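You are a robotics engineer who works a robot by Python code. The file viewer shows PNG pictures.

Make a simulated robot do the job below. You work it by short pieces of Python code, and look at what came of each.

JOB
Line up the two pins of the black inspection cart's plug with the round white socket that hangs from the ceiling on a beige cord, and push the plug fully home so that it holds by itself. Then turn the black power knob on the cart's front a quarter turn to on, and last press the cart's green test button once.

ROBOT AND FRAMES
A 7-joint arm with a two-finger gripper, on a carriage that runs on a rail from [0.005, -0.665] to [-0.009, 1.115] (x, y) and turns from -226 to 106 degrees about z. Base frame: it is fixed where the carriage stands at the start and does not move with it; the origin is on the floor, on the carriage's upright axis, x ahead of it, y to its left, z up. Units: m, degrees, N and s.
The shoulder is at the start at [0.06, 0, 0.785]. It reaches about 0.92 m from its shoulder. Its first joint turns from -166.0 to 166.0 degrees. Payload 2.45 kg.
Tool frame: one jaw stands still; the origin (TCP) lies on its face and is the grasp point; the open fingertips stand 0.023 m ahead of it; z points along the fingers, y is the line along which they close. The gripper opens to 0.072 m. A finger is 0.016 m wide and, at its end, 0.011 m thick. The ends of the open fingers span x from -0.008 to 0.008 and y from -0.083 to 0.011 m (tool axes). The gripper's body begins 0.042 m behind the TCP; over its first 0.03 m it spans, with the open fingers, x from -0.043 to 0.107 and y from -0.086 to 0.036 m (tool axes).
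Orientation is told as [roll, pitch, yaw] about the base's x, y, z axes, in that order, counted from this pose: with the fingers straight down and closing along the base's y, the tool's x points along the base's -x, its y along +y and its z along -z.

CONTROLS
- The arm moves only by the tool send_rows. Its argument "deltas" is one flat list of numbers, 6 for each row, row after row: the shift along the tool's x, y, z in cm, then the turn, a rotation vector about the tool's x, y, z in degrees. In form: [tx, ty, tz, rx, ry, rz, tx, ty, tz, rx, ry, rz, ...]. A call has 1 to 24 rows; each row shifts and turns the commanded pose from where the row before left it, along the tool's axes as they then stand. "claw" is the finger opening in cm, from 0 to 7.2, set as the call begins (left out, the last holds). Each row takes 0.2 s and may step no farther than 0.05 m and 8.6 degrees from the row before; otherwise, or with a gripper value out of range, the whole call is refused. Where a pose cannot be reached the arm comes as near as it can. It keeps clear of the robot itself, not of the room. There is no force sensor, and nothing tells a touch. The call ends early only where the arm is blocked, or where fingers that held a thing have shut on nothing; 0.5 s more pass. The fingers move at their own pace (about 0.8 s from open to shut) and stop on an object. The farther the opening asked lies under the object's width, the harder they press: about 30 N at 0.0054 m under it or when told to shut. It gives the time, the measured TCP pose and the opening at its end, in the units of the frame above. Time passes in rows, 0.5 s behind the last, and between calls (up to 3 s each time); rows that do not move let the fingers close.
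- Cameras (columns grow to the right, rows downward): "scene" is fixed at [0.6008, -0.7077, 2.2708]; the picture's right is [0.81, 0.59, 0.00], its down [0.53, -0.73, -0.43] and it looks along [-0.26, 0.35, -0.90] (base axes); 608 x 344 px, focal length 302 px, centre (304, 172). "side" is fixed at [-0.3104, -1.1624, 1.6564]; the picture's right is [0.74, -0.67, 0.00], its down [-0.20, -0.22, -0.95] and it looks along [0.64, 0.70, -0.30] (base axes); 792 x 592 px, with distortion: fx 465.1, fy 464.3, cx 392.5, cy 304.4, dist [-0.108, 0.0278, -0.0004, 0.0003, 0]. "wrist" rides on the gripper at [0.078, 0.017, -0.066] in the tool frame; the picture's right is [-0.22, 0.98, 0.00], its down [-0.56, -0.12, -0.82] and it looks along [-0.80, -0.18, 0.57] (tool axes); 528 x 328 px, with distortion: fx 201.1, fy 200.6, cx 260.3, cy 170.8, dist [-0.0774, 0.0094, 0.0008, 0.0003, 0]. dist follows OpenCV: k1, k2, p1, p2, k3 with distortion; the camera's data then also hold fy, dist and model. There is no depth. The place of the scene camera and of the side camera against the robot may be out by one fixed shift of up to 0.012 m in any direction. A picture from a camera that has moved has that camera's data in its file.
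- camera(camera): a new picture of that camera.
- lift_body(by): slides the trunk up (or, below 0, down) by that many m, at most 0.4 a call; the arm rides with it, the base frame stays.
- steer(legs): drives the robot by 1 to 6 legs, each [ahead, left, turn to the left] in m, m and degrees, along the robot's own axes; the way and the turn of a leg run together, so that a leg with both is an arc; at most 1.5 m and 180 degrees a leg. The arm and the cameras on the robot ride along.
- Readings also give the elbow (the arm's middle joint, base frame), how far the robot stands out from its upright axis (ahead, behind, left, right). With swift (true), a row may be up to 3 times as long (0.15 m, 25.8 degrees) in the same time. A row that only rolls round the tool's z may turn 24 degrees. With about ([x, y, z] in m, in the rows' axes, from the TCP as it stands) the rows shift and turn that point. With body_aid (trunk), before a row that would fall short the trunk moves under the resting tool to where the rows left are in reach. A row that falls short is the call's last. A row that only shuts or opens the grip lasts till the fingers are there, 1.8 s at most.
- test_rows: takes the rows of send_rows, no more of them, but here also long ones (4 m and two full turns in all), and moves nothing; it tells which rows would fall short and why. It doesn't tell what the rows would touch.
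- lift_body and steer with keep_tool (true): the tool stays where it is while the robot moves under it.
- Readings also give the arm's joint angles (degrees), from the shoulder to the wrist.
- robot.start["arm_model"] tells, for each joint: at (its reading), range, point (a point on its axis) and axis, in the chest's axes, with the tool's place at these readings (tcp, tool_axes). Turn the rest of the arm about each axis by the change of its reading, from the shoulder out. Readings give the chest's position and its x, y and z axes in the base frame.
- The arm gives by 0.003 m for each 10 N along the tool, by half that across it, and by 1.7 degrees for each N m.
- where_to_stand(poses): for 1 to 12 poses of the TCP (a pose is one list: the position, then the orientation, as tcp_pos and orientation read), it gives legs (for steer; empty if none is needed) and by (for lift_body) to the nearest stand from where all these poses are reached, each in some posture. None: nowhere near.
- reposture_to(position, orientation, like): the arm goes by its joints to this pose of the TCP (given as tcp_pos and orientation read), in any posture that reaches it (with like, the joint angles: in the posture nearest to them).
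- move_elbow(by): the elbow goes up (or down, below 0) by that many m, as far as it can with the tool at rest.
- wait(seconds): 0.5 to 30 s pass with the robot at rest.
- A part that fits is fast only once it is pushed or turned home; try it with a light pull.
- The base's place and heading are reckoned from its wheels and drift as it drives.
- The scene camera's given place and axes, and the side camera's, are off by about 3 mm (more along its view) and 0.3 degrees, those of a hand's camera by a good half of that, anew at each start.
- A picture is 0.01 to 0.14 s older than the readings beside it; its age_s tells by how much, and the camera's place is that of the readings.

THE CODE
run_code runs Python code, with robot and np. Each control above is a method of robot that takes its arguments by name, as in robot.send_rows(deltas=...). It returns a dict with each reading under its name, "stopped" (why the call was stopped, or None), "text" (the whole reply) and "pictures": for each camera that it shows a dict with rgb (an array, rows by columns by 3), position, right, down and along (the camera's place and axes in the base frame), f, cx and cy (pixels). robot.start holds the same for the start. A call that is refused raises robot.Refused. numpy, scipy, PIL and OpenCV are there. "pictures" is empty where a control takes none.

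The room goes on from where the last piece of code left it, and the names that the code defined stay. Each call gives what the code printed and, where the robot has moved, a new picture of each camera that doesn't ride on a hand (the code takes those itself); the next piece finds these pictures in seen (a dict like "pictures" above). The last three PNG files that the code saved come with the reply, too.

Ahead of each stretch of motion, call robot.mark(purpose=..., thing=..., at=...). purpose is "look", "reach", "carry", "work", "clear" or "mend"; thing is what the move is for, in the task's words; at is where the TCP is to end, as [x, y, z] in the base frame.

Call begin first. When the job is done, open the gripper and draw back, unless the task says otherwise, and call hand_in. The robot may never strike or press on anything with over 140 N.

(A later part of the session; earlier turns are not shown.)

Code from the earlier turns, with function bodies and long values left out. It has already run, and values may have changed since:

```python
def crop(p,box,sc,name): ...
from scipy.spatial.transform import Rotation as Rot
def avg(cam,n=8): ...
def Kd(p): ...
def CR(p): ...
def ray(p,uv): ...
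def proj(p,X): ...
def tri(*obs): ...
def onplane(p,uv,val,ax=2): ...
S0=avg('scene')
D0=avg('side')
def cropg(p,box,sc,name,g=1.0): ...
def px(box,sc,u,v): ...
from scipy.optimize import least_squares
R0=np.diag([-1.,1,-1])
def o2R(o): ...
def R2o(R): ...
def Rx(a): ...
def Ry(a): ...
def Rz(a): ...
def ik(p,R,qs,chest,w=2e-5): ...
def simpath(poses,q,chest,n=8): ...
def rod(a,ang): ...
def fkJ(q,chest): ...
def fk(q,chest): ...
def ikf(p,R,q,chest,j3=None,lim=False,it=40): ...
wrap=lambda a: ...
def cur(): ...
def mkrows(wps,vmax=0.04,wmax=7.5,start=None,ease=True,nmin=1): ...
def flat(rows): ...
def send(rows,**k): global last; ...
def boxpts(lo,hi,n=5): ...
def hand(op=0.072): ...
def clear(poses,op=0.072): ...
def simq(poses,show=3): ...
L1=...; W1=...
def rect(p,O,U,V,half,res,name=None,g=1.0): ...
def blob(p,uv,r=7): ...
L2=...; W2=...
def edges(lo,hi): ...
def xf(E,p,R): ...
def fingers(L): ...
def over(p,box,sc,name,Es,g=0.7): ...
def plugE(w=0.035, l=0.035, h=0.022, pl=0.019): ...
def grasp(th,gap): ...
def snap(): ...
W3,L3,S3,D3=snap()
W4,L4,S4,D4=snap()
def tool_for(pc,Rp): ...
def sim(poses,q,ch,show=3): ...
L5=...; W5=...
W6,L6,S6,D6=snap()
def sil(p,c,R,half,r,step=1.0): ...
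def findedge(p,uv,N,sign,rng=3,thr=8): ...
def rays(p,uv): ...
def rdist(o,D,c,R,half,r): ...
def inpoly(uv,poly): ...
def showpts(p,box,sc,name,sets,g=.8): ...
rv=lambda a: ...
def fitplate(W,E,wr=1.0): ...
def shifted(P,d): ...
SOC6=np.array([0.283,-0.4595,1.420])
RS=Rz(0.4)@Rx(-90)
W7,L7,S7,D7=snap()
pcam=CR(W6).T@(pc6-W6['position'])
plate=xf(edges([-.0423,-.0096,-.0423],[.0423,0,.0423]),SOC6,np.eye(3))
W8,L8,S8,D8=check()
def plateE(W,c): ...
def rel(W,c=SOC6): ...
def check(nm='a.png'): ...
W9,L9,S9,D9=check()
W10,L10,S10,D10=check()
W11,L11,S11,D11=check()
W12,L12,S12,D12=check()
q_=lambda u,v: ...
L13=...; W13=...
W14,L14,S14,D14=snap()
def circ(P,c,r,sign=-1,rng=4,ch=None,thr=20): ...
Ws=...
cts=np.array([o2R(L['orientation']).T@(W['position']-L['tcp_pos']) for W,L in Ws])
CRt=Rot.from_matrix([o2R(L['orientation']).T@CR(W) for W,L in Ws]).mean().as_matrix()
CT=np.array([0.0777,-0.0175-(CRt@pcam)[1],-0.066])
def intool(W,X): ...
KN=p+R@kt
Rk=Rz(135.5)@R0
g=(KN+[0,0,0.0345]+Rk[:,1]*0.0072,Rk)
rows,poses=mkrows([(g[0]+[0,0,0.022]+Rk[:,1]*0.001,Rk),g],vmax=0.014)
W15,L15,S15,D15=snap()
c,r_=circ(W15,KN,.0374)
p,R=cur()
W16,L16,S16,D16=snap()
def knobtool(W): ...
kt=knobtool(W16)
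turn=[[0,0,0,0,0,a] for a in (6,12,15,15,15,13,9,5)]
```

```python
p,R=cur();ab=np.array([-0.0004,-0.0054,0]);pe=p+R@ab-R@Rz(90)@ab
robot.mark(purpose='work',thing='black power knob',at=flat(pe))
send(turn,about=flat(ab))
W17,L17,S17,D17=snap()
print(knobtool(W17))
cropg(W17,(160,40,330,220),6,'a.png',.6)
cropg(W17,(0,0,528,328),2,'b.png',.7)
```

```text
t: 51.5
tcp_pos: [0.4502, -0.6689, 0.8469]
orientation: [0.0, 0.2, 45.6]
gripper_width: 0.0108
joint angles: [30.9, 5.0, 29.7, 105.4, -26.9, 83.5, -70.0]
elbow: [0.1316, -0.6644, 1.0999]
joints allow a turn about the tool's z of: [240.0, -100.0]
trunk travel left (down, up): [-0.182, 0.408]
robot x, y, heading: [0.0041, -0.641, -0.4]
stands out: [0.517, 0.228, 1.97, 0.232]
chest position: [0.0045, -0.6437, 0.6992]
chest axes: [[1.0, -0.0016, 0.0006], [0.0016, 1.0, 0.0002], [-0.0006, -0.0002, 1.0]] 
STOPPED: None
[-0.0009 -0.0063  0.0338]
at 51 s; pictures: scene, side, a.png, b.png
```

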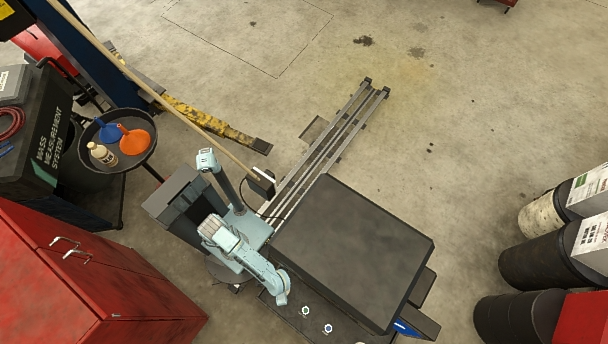

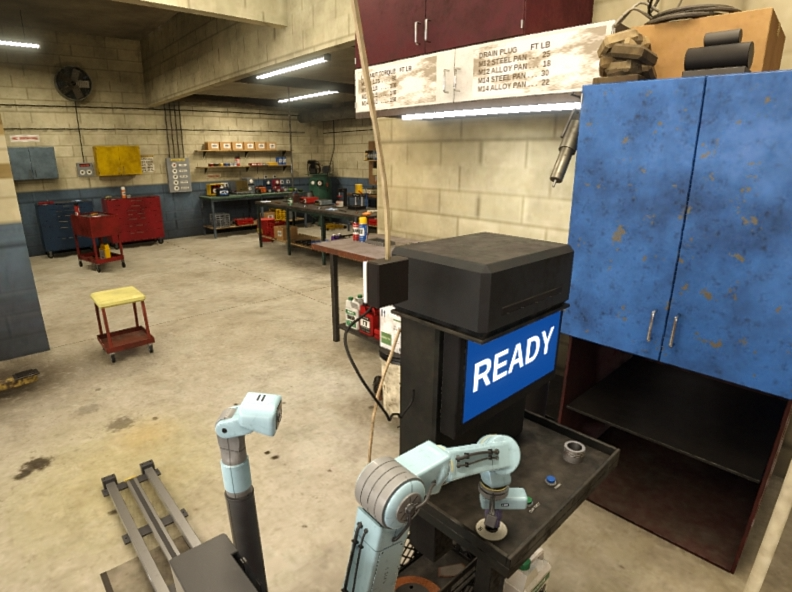

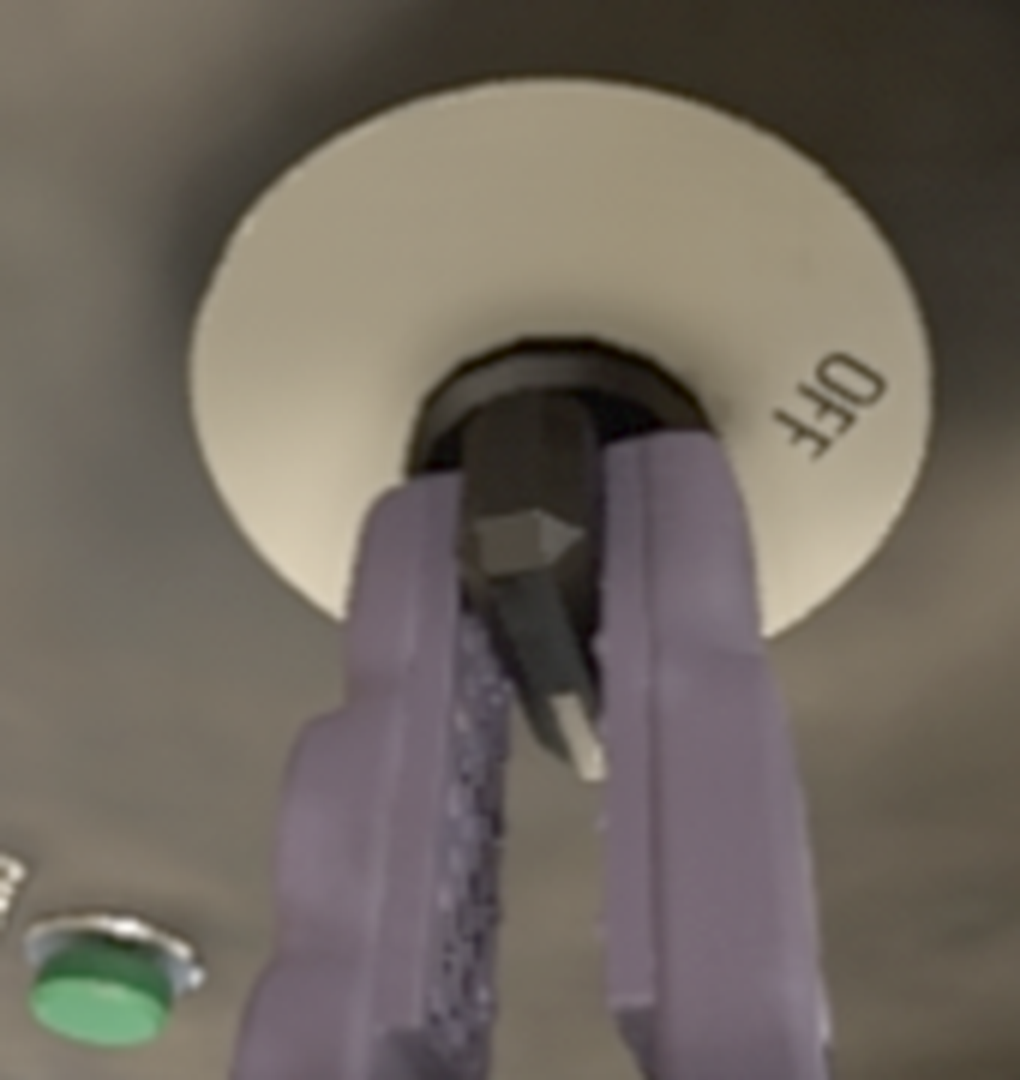

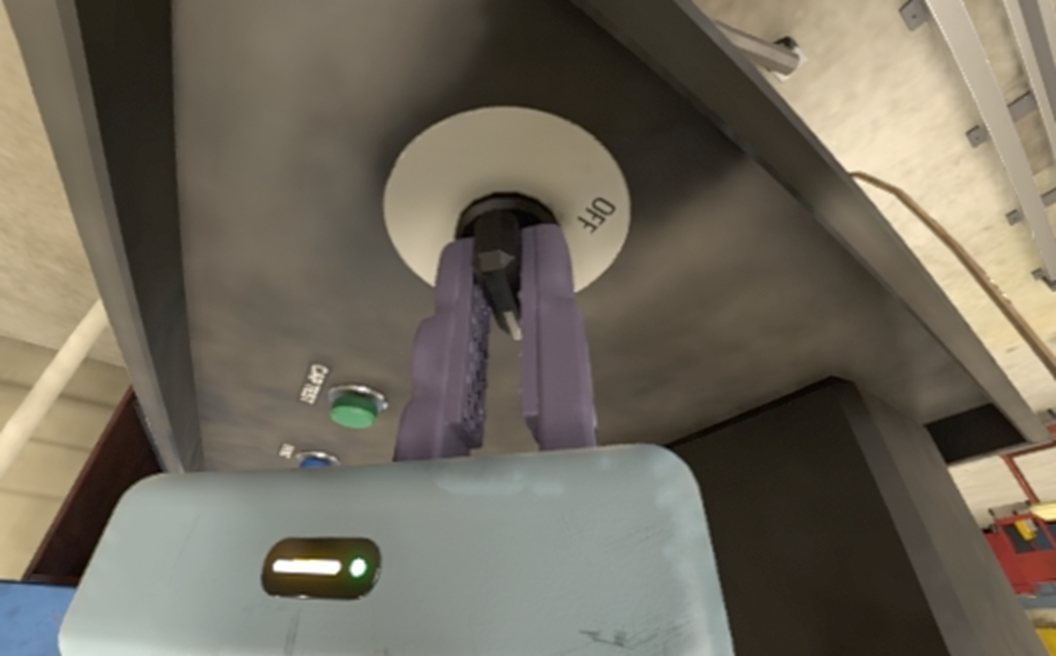

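```python
p,R=cur();KN=p+R@np.array([-0.0007,-0.0057,0.0338]);print(KN)
dD=proj(D0,[0.4516,-0.6778,0.8166])[0]-proj(D0,KN)[0];dS=proj(S0,[0.4486,-0.6722,0.8166])[0]-proj(S0,KN)[0];print(dD,dS)
Wc=dict(W17,position=p+R@CT)
oD=(shifted(D0,dD),px((465,465),10,621,343));oS=(shifted(S0,dS),px((265,272),14,570,537));oW=(Wc,px((160,40),6,99,1013))
print(tri(oD,oS),tri(oW,oS),tri(oD,oS,oW))
BT=tri(oD,oS,oW)[0]
Rb=Rz(45)@R0
r1,p1=mkrows([(p+R[:,1]*0.003+[0,0,0.004],R),(p+R[:,1]*0.004+[0,0,0.02],R),(p+R[:,1]*0.004+[0.008,0,0.038],R)],vmax=0.02)
rows,poses=mkrows([([0.53,-0.673,0.892],Rb),(BT+[0,0,0.023+0.02],Rb)],start=p1[-1],vmax=0.035)
print(len(r1),len(rows),robot.test_rows(deltas=flat(np.vstack([r1,rows])))['text']);simq(poses,2)
```

```text
[ 0.4547 -0.6725  0.8131]
[1.1316 0.7018] [-1.0762 -0.9701]
(array([ 0.5937, -0.6812,  0.826 ]), [0.0001, 0.0001]) (array([ 0.5939, -0.6821,  0.8255]), [0.0008, 0.0008]) (array([ 0.5937, -0.6818,  0.8258]), [0.0006, 0.0005, 0.0012])
4 6 every row is in reach
0 [ 0.469 -0.667  0.888] [ 30.   7.  30.  96. -32.  94. -73.] 0.0 [ 0.14 -0.67  1.1 ]
2 [ 0.527 -0.673  0.892] [ 27.  16.  31.  84. -38.  99. -71.] 0.0 [ 0.2  -0.69  1.08]
4 [ 0.581 -0.68   0.876] [ 23.  25.  30.  74. -43. 101. -71.] 0.0 [ 0.26 -0.7   1.05]
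5 [ 0.594 -0.682  0.869] [ 22.  27.  30.  72. -44. 101. -70.] 0.0 [ 0.27 -0.71  1.05]
at 51 s; pictures: scene, side
```

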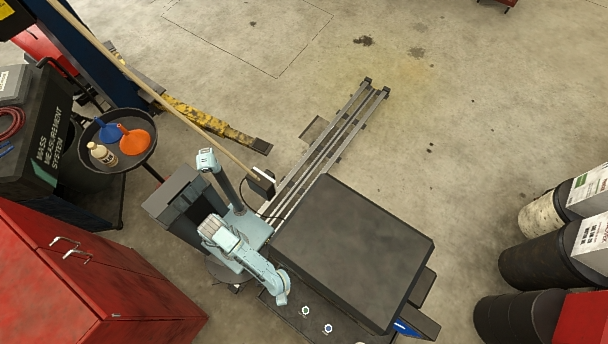

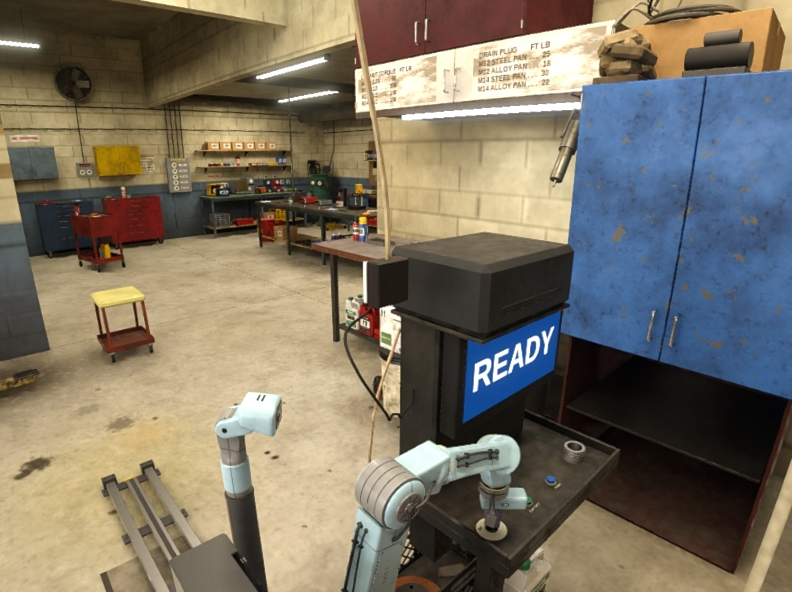

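```python
robot.mark(purpose='clear',thing='black power knob',at=flat(p1[-1][0]))
send(np.vstack([np.zeros(6),r1]),claw=2.0)
rows,poses=mkrows([([0.53,-0.675,0.888],Rb),(BT+[0,0,0.023+0.016],Rb)],vmax=0.035)
robot.mark(purpose='reach',thing='green test button',at=flat(poses[-1][0]))
send(rows,claw=0)
W18,L18,S18,D18=snap()
cropg(W18,(160,30,330,190),6,'a.png',.7)
cropg(D18,(460,460,570,550),9,'b.png',.7)
```

```text
t: 53.0
tcp_pos: [0.4569, -0.6631, 0.8856]
orientation: [-0.1, 0.2, 45.6]
gripper_width: 0.0194
joint angles: [30.1, 4.9, 29.7, 98.7, -30.1, 92.2, -73.0]
elbow: [0.1315, -0.6625, 1.1038]
joints allow a turn about the tool's z of: [240.0, -100.0]
trunk travel left (down, up): [-0.182, 0.408]
robot x, y, heading: [0.004, -0.641, -0.4]
stands out: [0.523, 0.228, 1.97, 0.232]
chest position: [0.0048, -0.6435, 0.6992]
chest axes: [[1.0, -0.0015, 0.0001], [0.0015, 1.0, 0.0], [-0.0001, 0.0, 1.0]] 
STOPPED: None
t: 54.7
tcp_pos: [0.5948, -0.6809, 0.8638]
orientation: [0.1, -0.2, 45.0]
gripper_width: 0.0
joint angles: [24.5, 27.3, 33.3, 73.5, -45.5, 100.2, -68.5]
elbow: [0.2703, -0.7138, 1.0449]
joints allow a turn about the tool's z of: [260.0, -110.0]
trunk travel left (down, up): [-0.182, 0.408]
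robot x, y, heading: [0.0041, -0.641, -0.4]
stands out: [0.66, 0.228, 1.97, 0.232]
chest position: [0.0049, -0.6435, 0.6996]
chest axes: [[1.0, -0.0015, 0.0], [0.0015, 1.0, 0.0], [0.0, 0.0, 1.0]] 
STOPPED: None
at 55 s; pictures: scene, side, a.png, b.png
```

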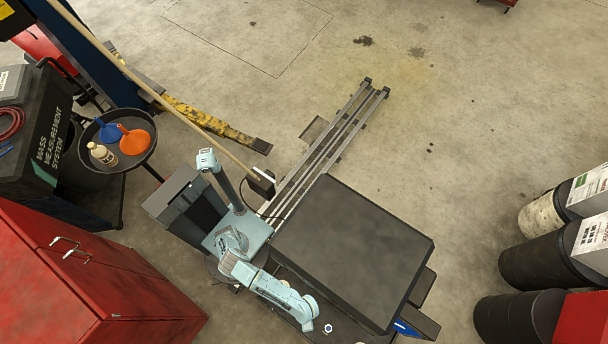

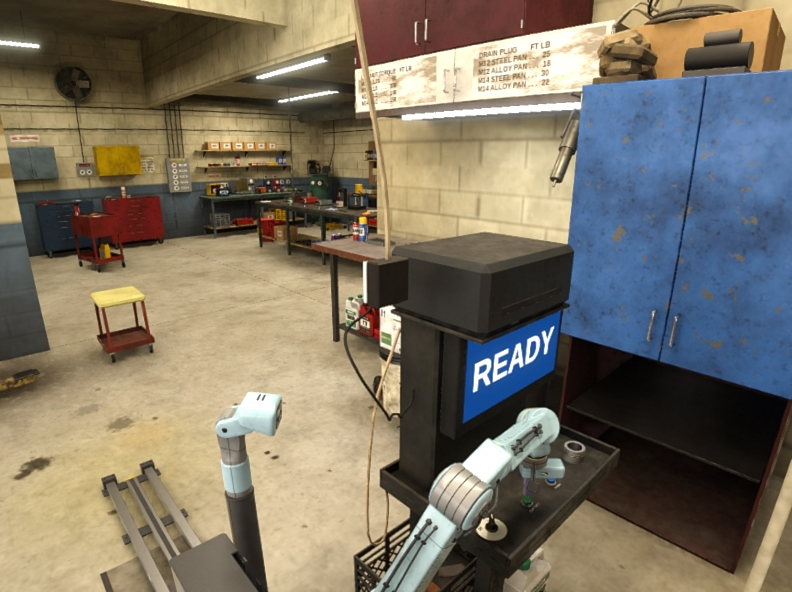

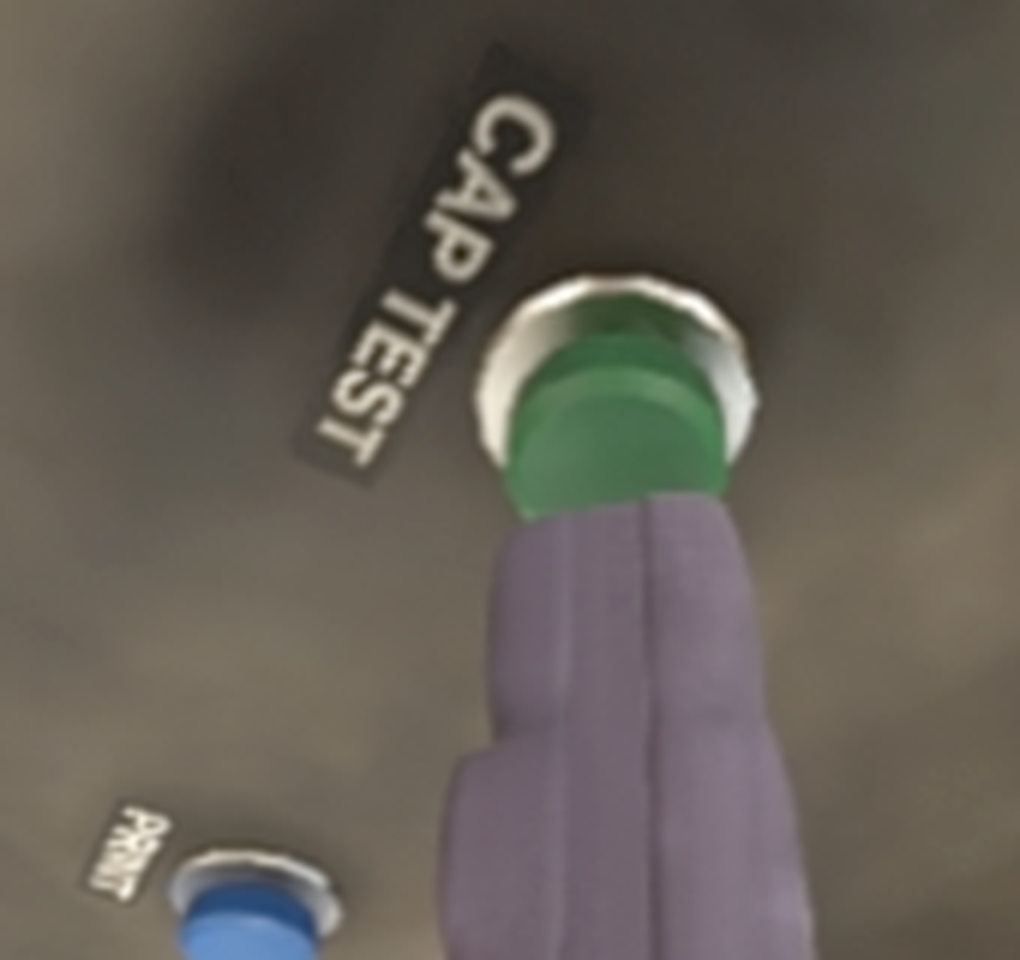

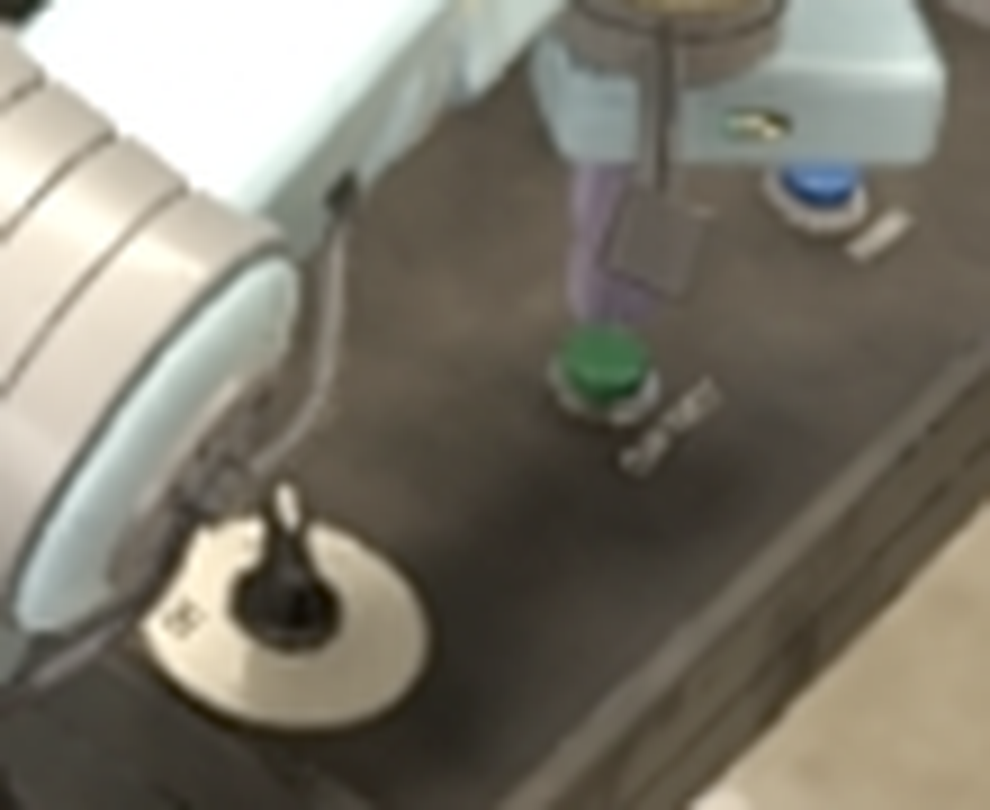

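```python
p,R=cur();W18c=dict(W18,position=p+R@CT)
B2=tri((W18c,px((160,30),6,618,478)),oW,oD,oS);print(B2);bt=R.T@(B2[0]-p);print(bt)
assert np.abs(bt[:2]).max()<0.005
dz=bt[2]-0.023+0.0075
robot.mark(purpose='work',thing='green test button',at=flat(p+R@[bt[0],bt[1],dz]))
send([[bt[0]*100*a,bt[1]*100*a,dz*100*w,0,0,0] for a,w in ((.6,.32),(.4,.28),(0,.22),(0,.18))])
W19=robot.camera(camera='wrist')['pictures']['wrist']
cropg(W19,(160,50,330,210),6,'a.png',.7)
```

```text
(array([ 0.5943, -0.6816,  0.8261]), [0.0016, 0.0015, 0.0007, 0.0006])
[ 0.001  -0.0002  0.0377]
t: 55.6
tcp_pos: [0.5933, -0.6828, 0.8436]
orientation: [-0.2, -0.1, 45.0]
gripper_width: 0.0
joint angles: [25.2, 27.5, 33.4, 76.9, -43.7, 95.4, -66.2]
elbow: [0.2707, -0.716, 1.0462]
joints allow a turn about the tool's z of: [340.0, -110.0]
trunk travel left (down, up): [-0.182, 0.408]
robot x, y, heading: [0.0041, -0.641, -0.4]
stands out: [0.659, 0.228, 1.97, 0.232]
chest position: [0.0047, -0.6435, 0.6997]
chest axes: [[1.0, -0.0015, 0.0003], [0.0015, 1.0, 0.0], [-0.0003, 0.0, 1.0]] 
STOPPED: None
at 56 s; pictures: scene, side, a.png
```

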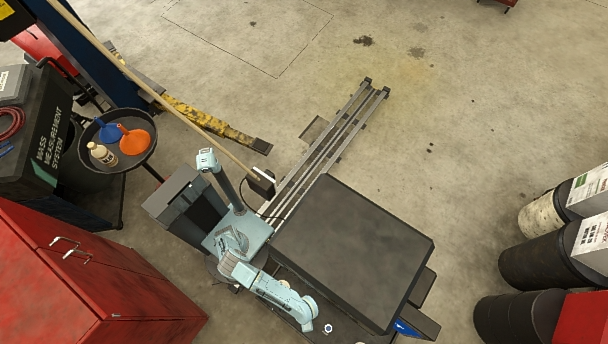

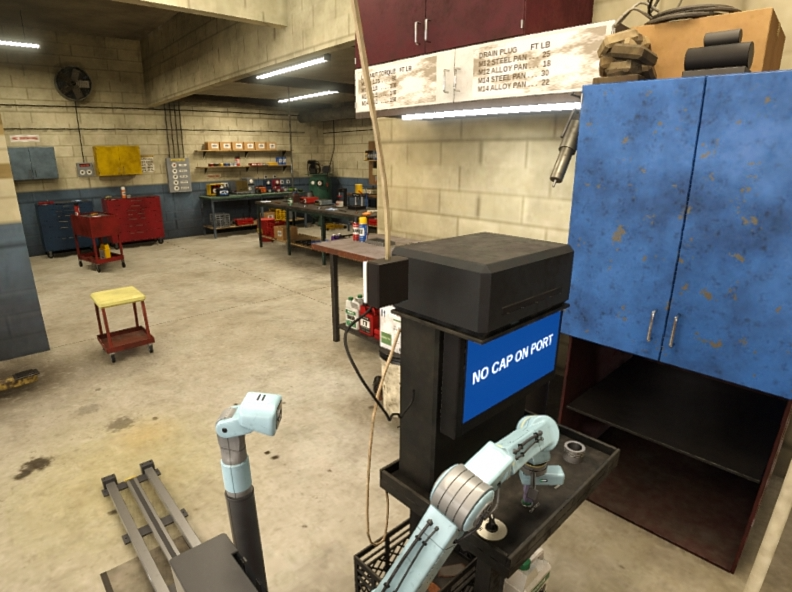

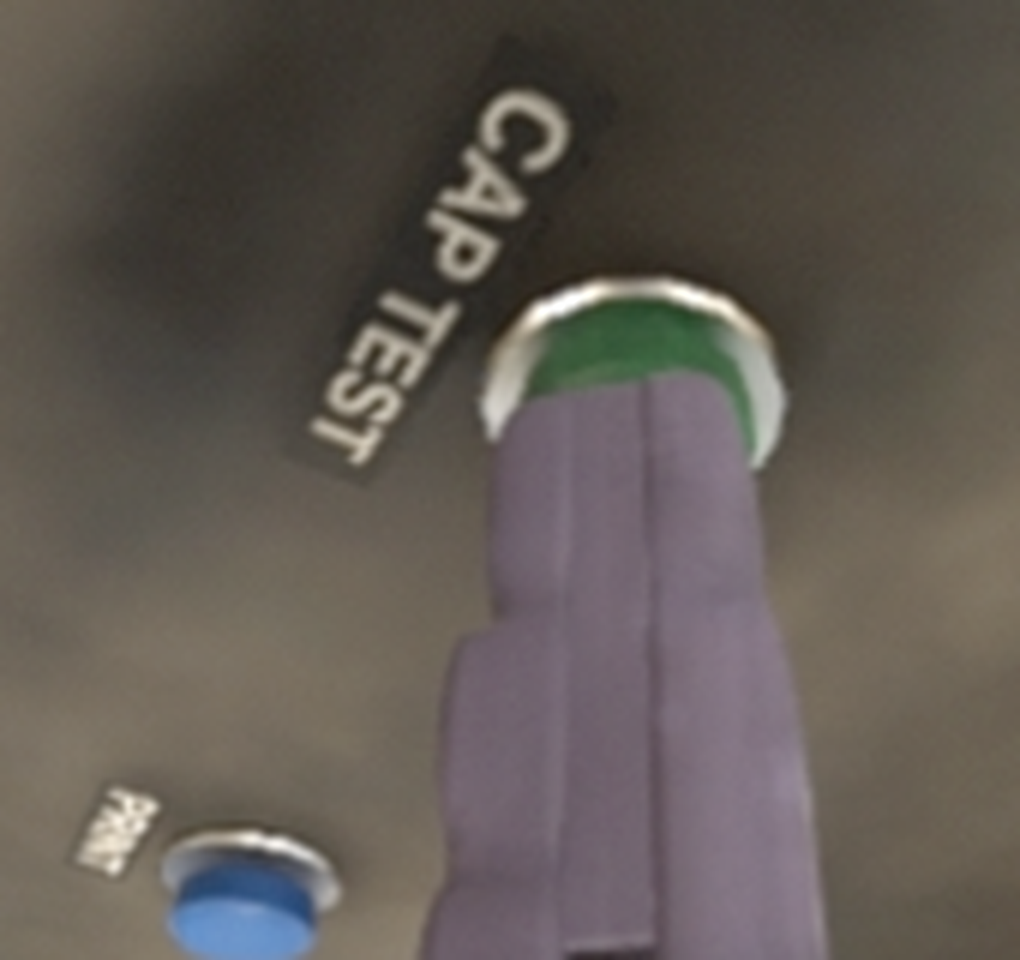

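```python
robot.mark(purpose='clear',thing='green test button',at=[0.52,-0.77,0.97])
send([[0,0,-1.2,0,0,0],[0,0,-2.0,0,0,0]])
rows,poses=mkrows([([0.575,-0.705,0.925],Rb),([0.52,-0.77,0.97],Rb)],vmax=0.035)
t=robot.test_rows(deltas=flat(rows));print(t['text'])
if 'every row' in t['text']:send(rows,claw=7.2)
W20,L20,S20,D20=snap()
over(shifted(S20,(-2.3,0.4)),(245,155,290,200),20,'a.png',[plate,xf(plugE(.036,.039,.022),SOC6,RS)])
cropg(W20,(0,0,528,328),2,'b.png',.8)
rect(W20,KN+[0,0,.027],[1,0,0],[0,-1,0],0.06,0.00015,'c.png',.8)
```

```text
t: 56.5
tcp_pos: [0.5932, -0.684, 0.8735]
orientation: [-0.1, -0.2, 45.1]
gripper_width: 0.0
joint angles: [24.1, 27.1, 32.6, 71.9, -46.0, 102.2, -70.1]
elbow: [0.2694, -0.713, 1.0507]
joints allow a turn about the tool's z of: [260.0, -110.0]
trunk travel left (down, up): [-0.182, 0.408]
robot x, y, heading: [0.0041, -0.641, -0.4]
stands out: [0.659, 0.228, 1.97, 0.232]
chest position: [0.0049, -0.6436, 0.6995]
chest axes: [[1.0, -0.0015, 0.0], [0.0015, 1.0, 0.0], [0.0, 0.0, 1.0]] 
STOPPED: None
every row is in reach
t: 58.3
tcp_pos: [0.5192, -0.7686, 0.9715]
orientation: [-0.2, 0.3, 45.1]
gripper_width: 0.0718
joint angles: [34.1, 18.4, 28.6, 66.5, -50.0, 120.3, -94.2]
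elbow: [0.2075, -0.7178, 1.0751]
joints allow a turn about the tool's z of: [280.0, -80.0]
trunk travel left (down, up): [-0.182, 0.408]
robot x, y, heading: [0.004, -0.641, -0.4]
stands out: [0.586, 0.228, 1.97, 0.232]
chest position: [0.0048, -0.6435, 0.6996]
chest axes: [[1.0, -0.0015, 0.0], [0.0015, 1.0, 0.0], [0.0, 0.0, 1.0]] 
STOPPED: None
at 58 s; pictures: scene, side, a.png, b.png, c.png
```

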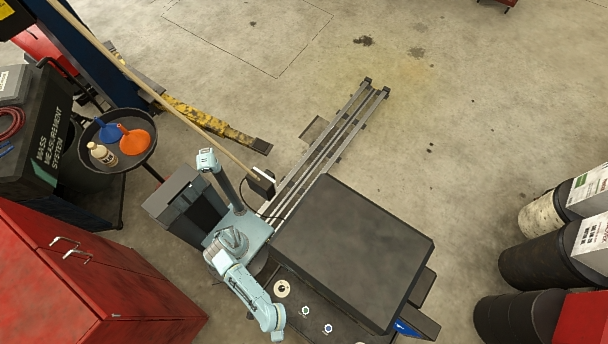

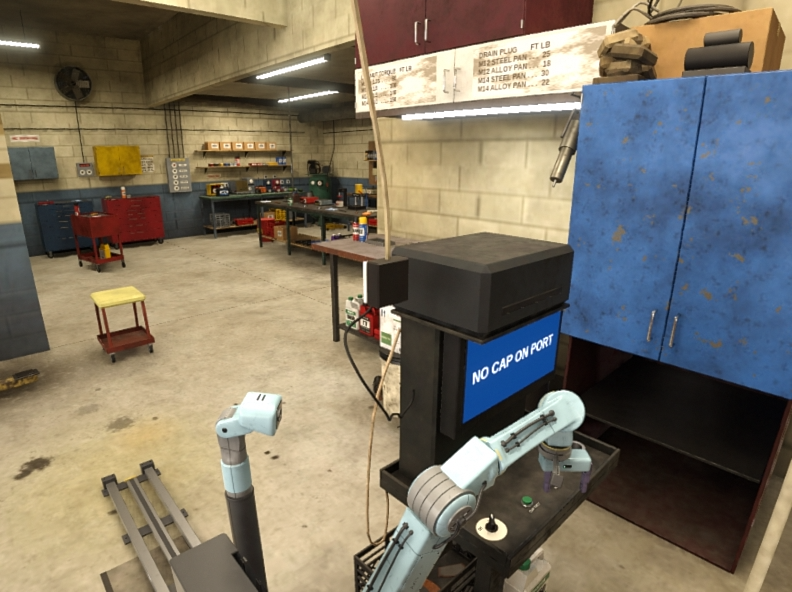

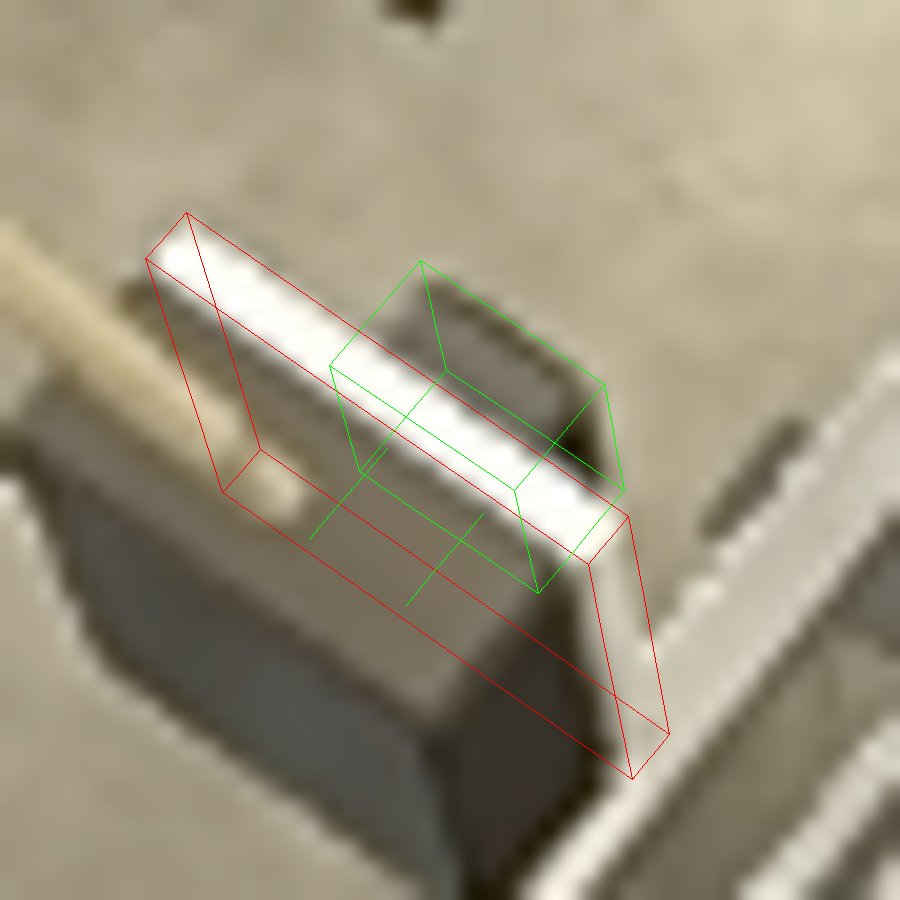

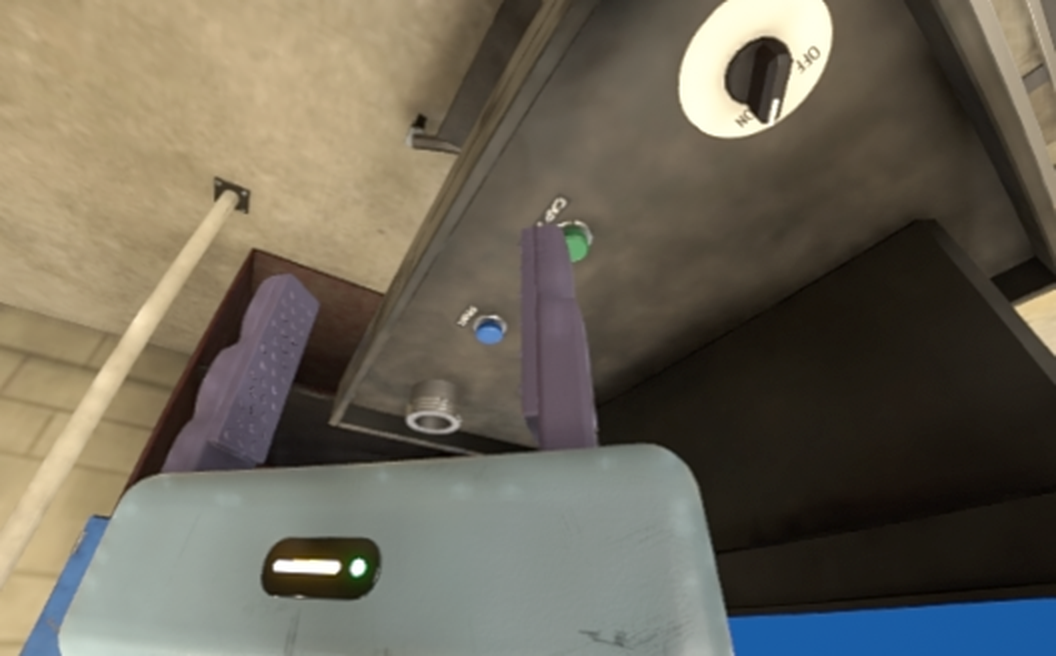

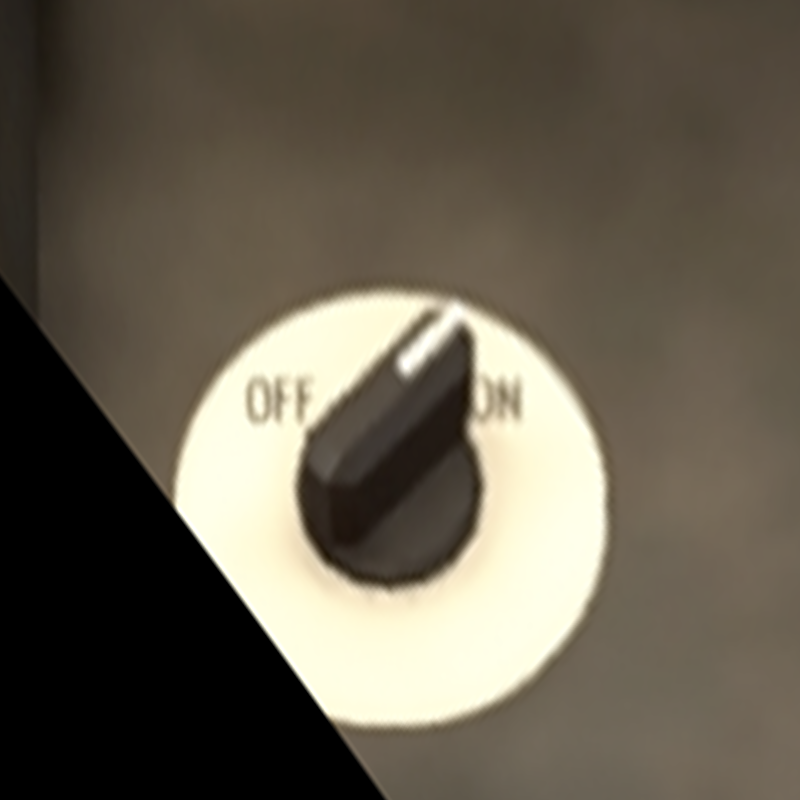

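Request:
hand_in()

```text
Handed in.
```

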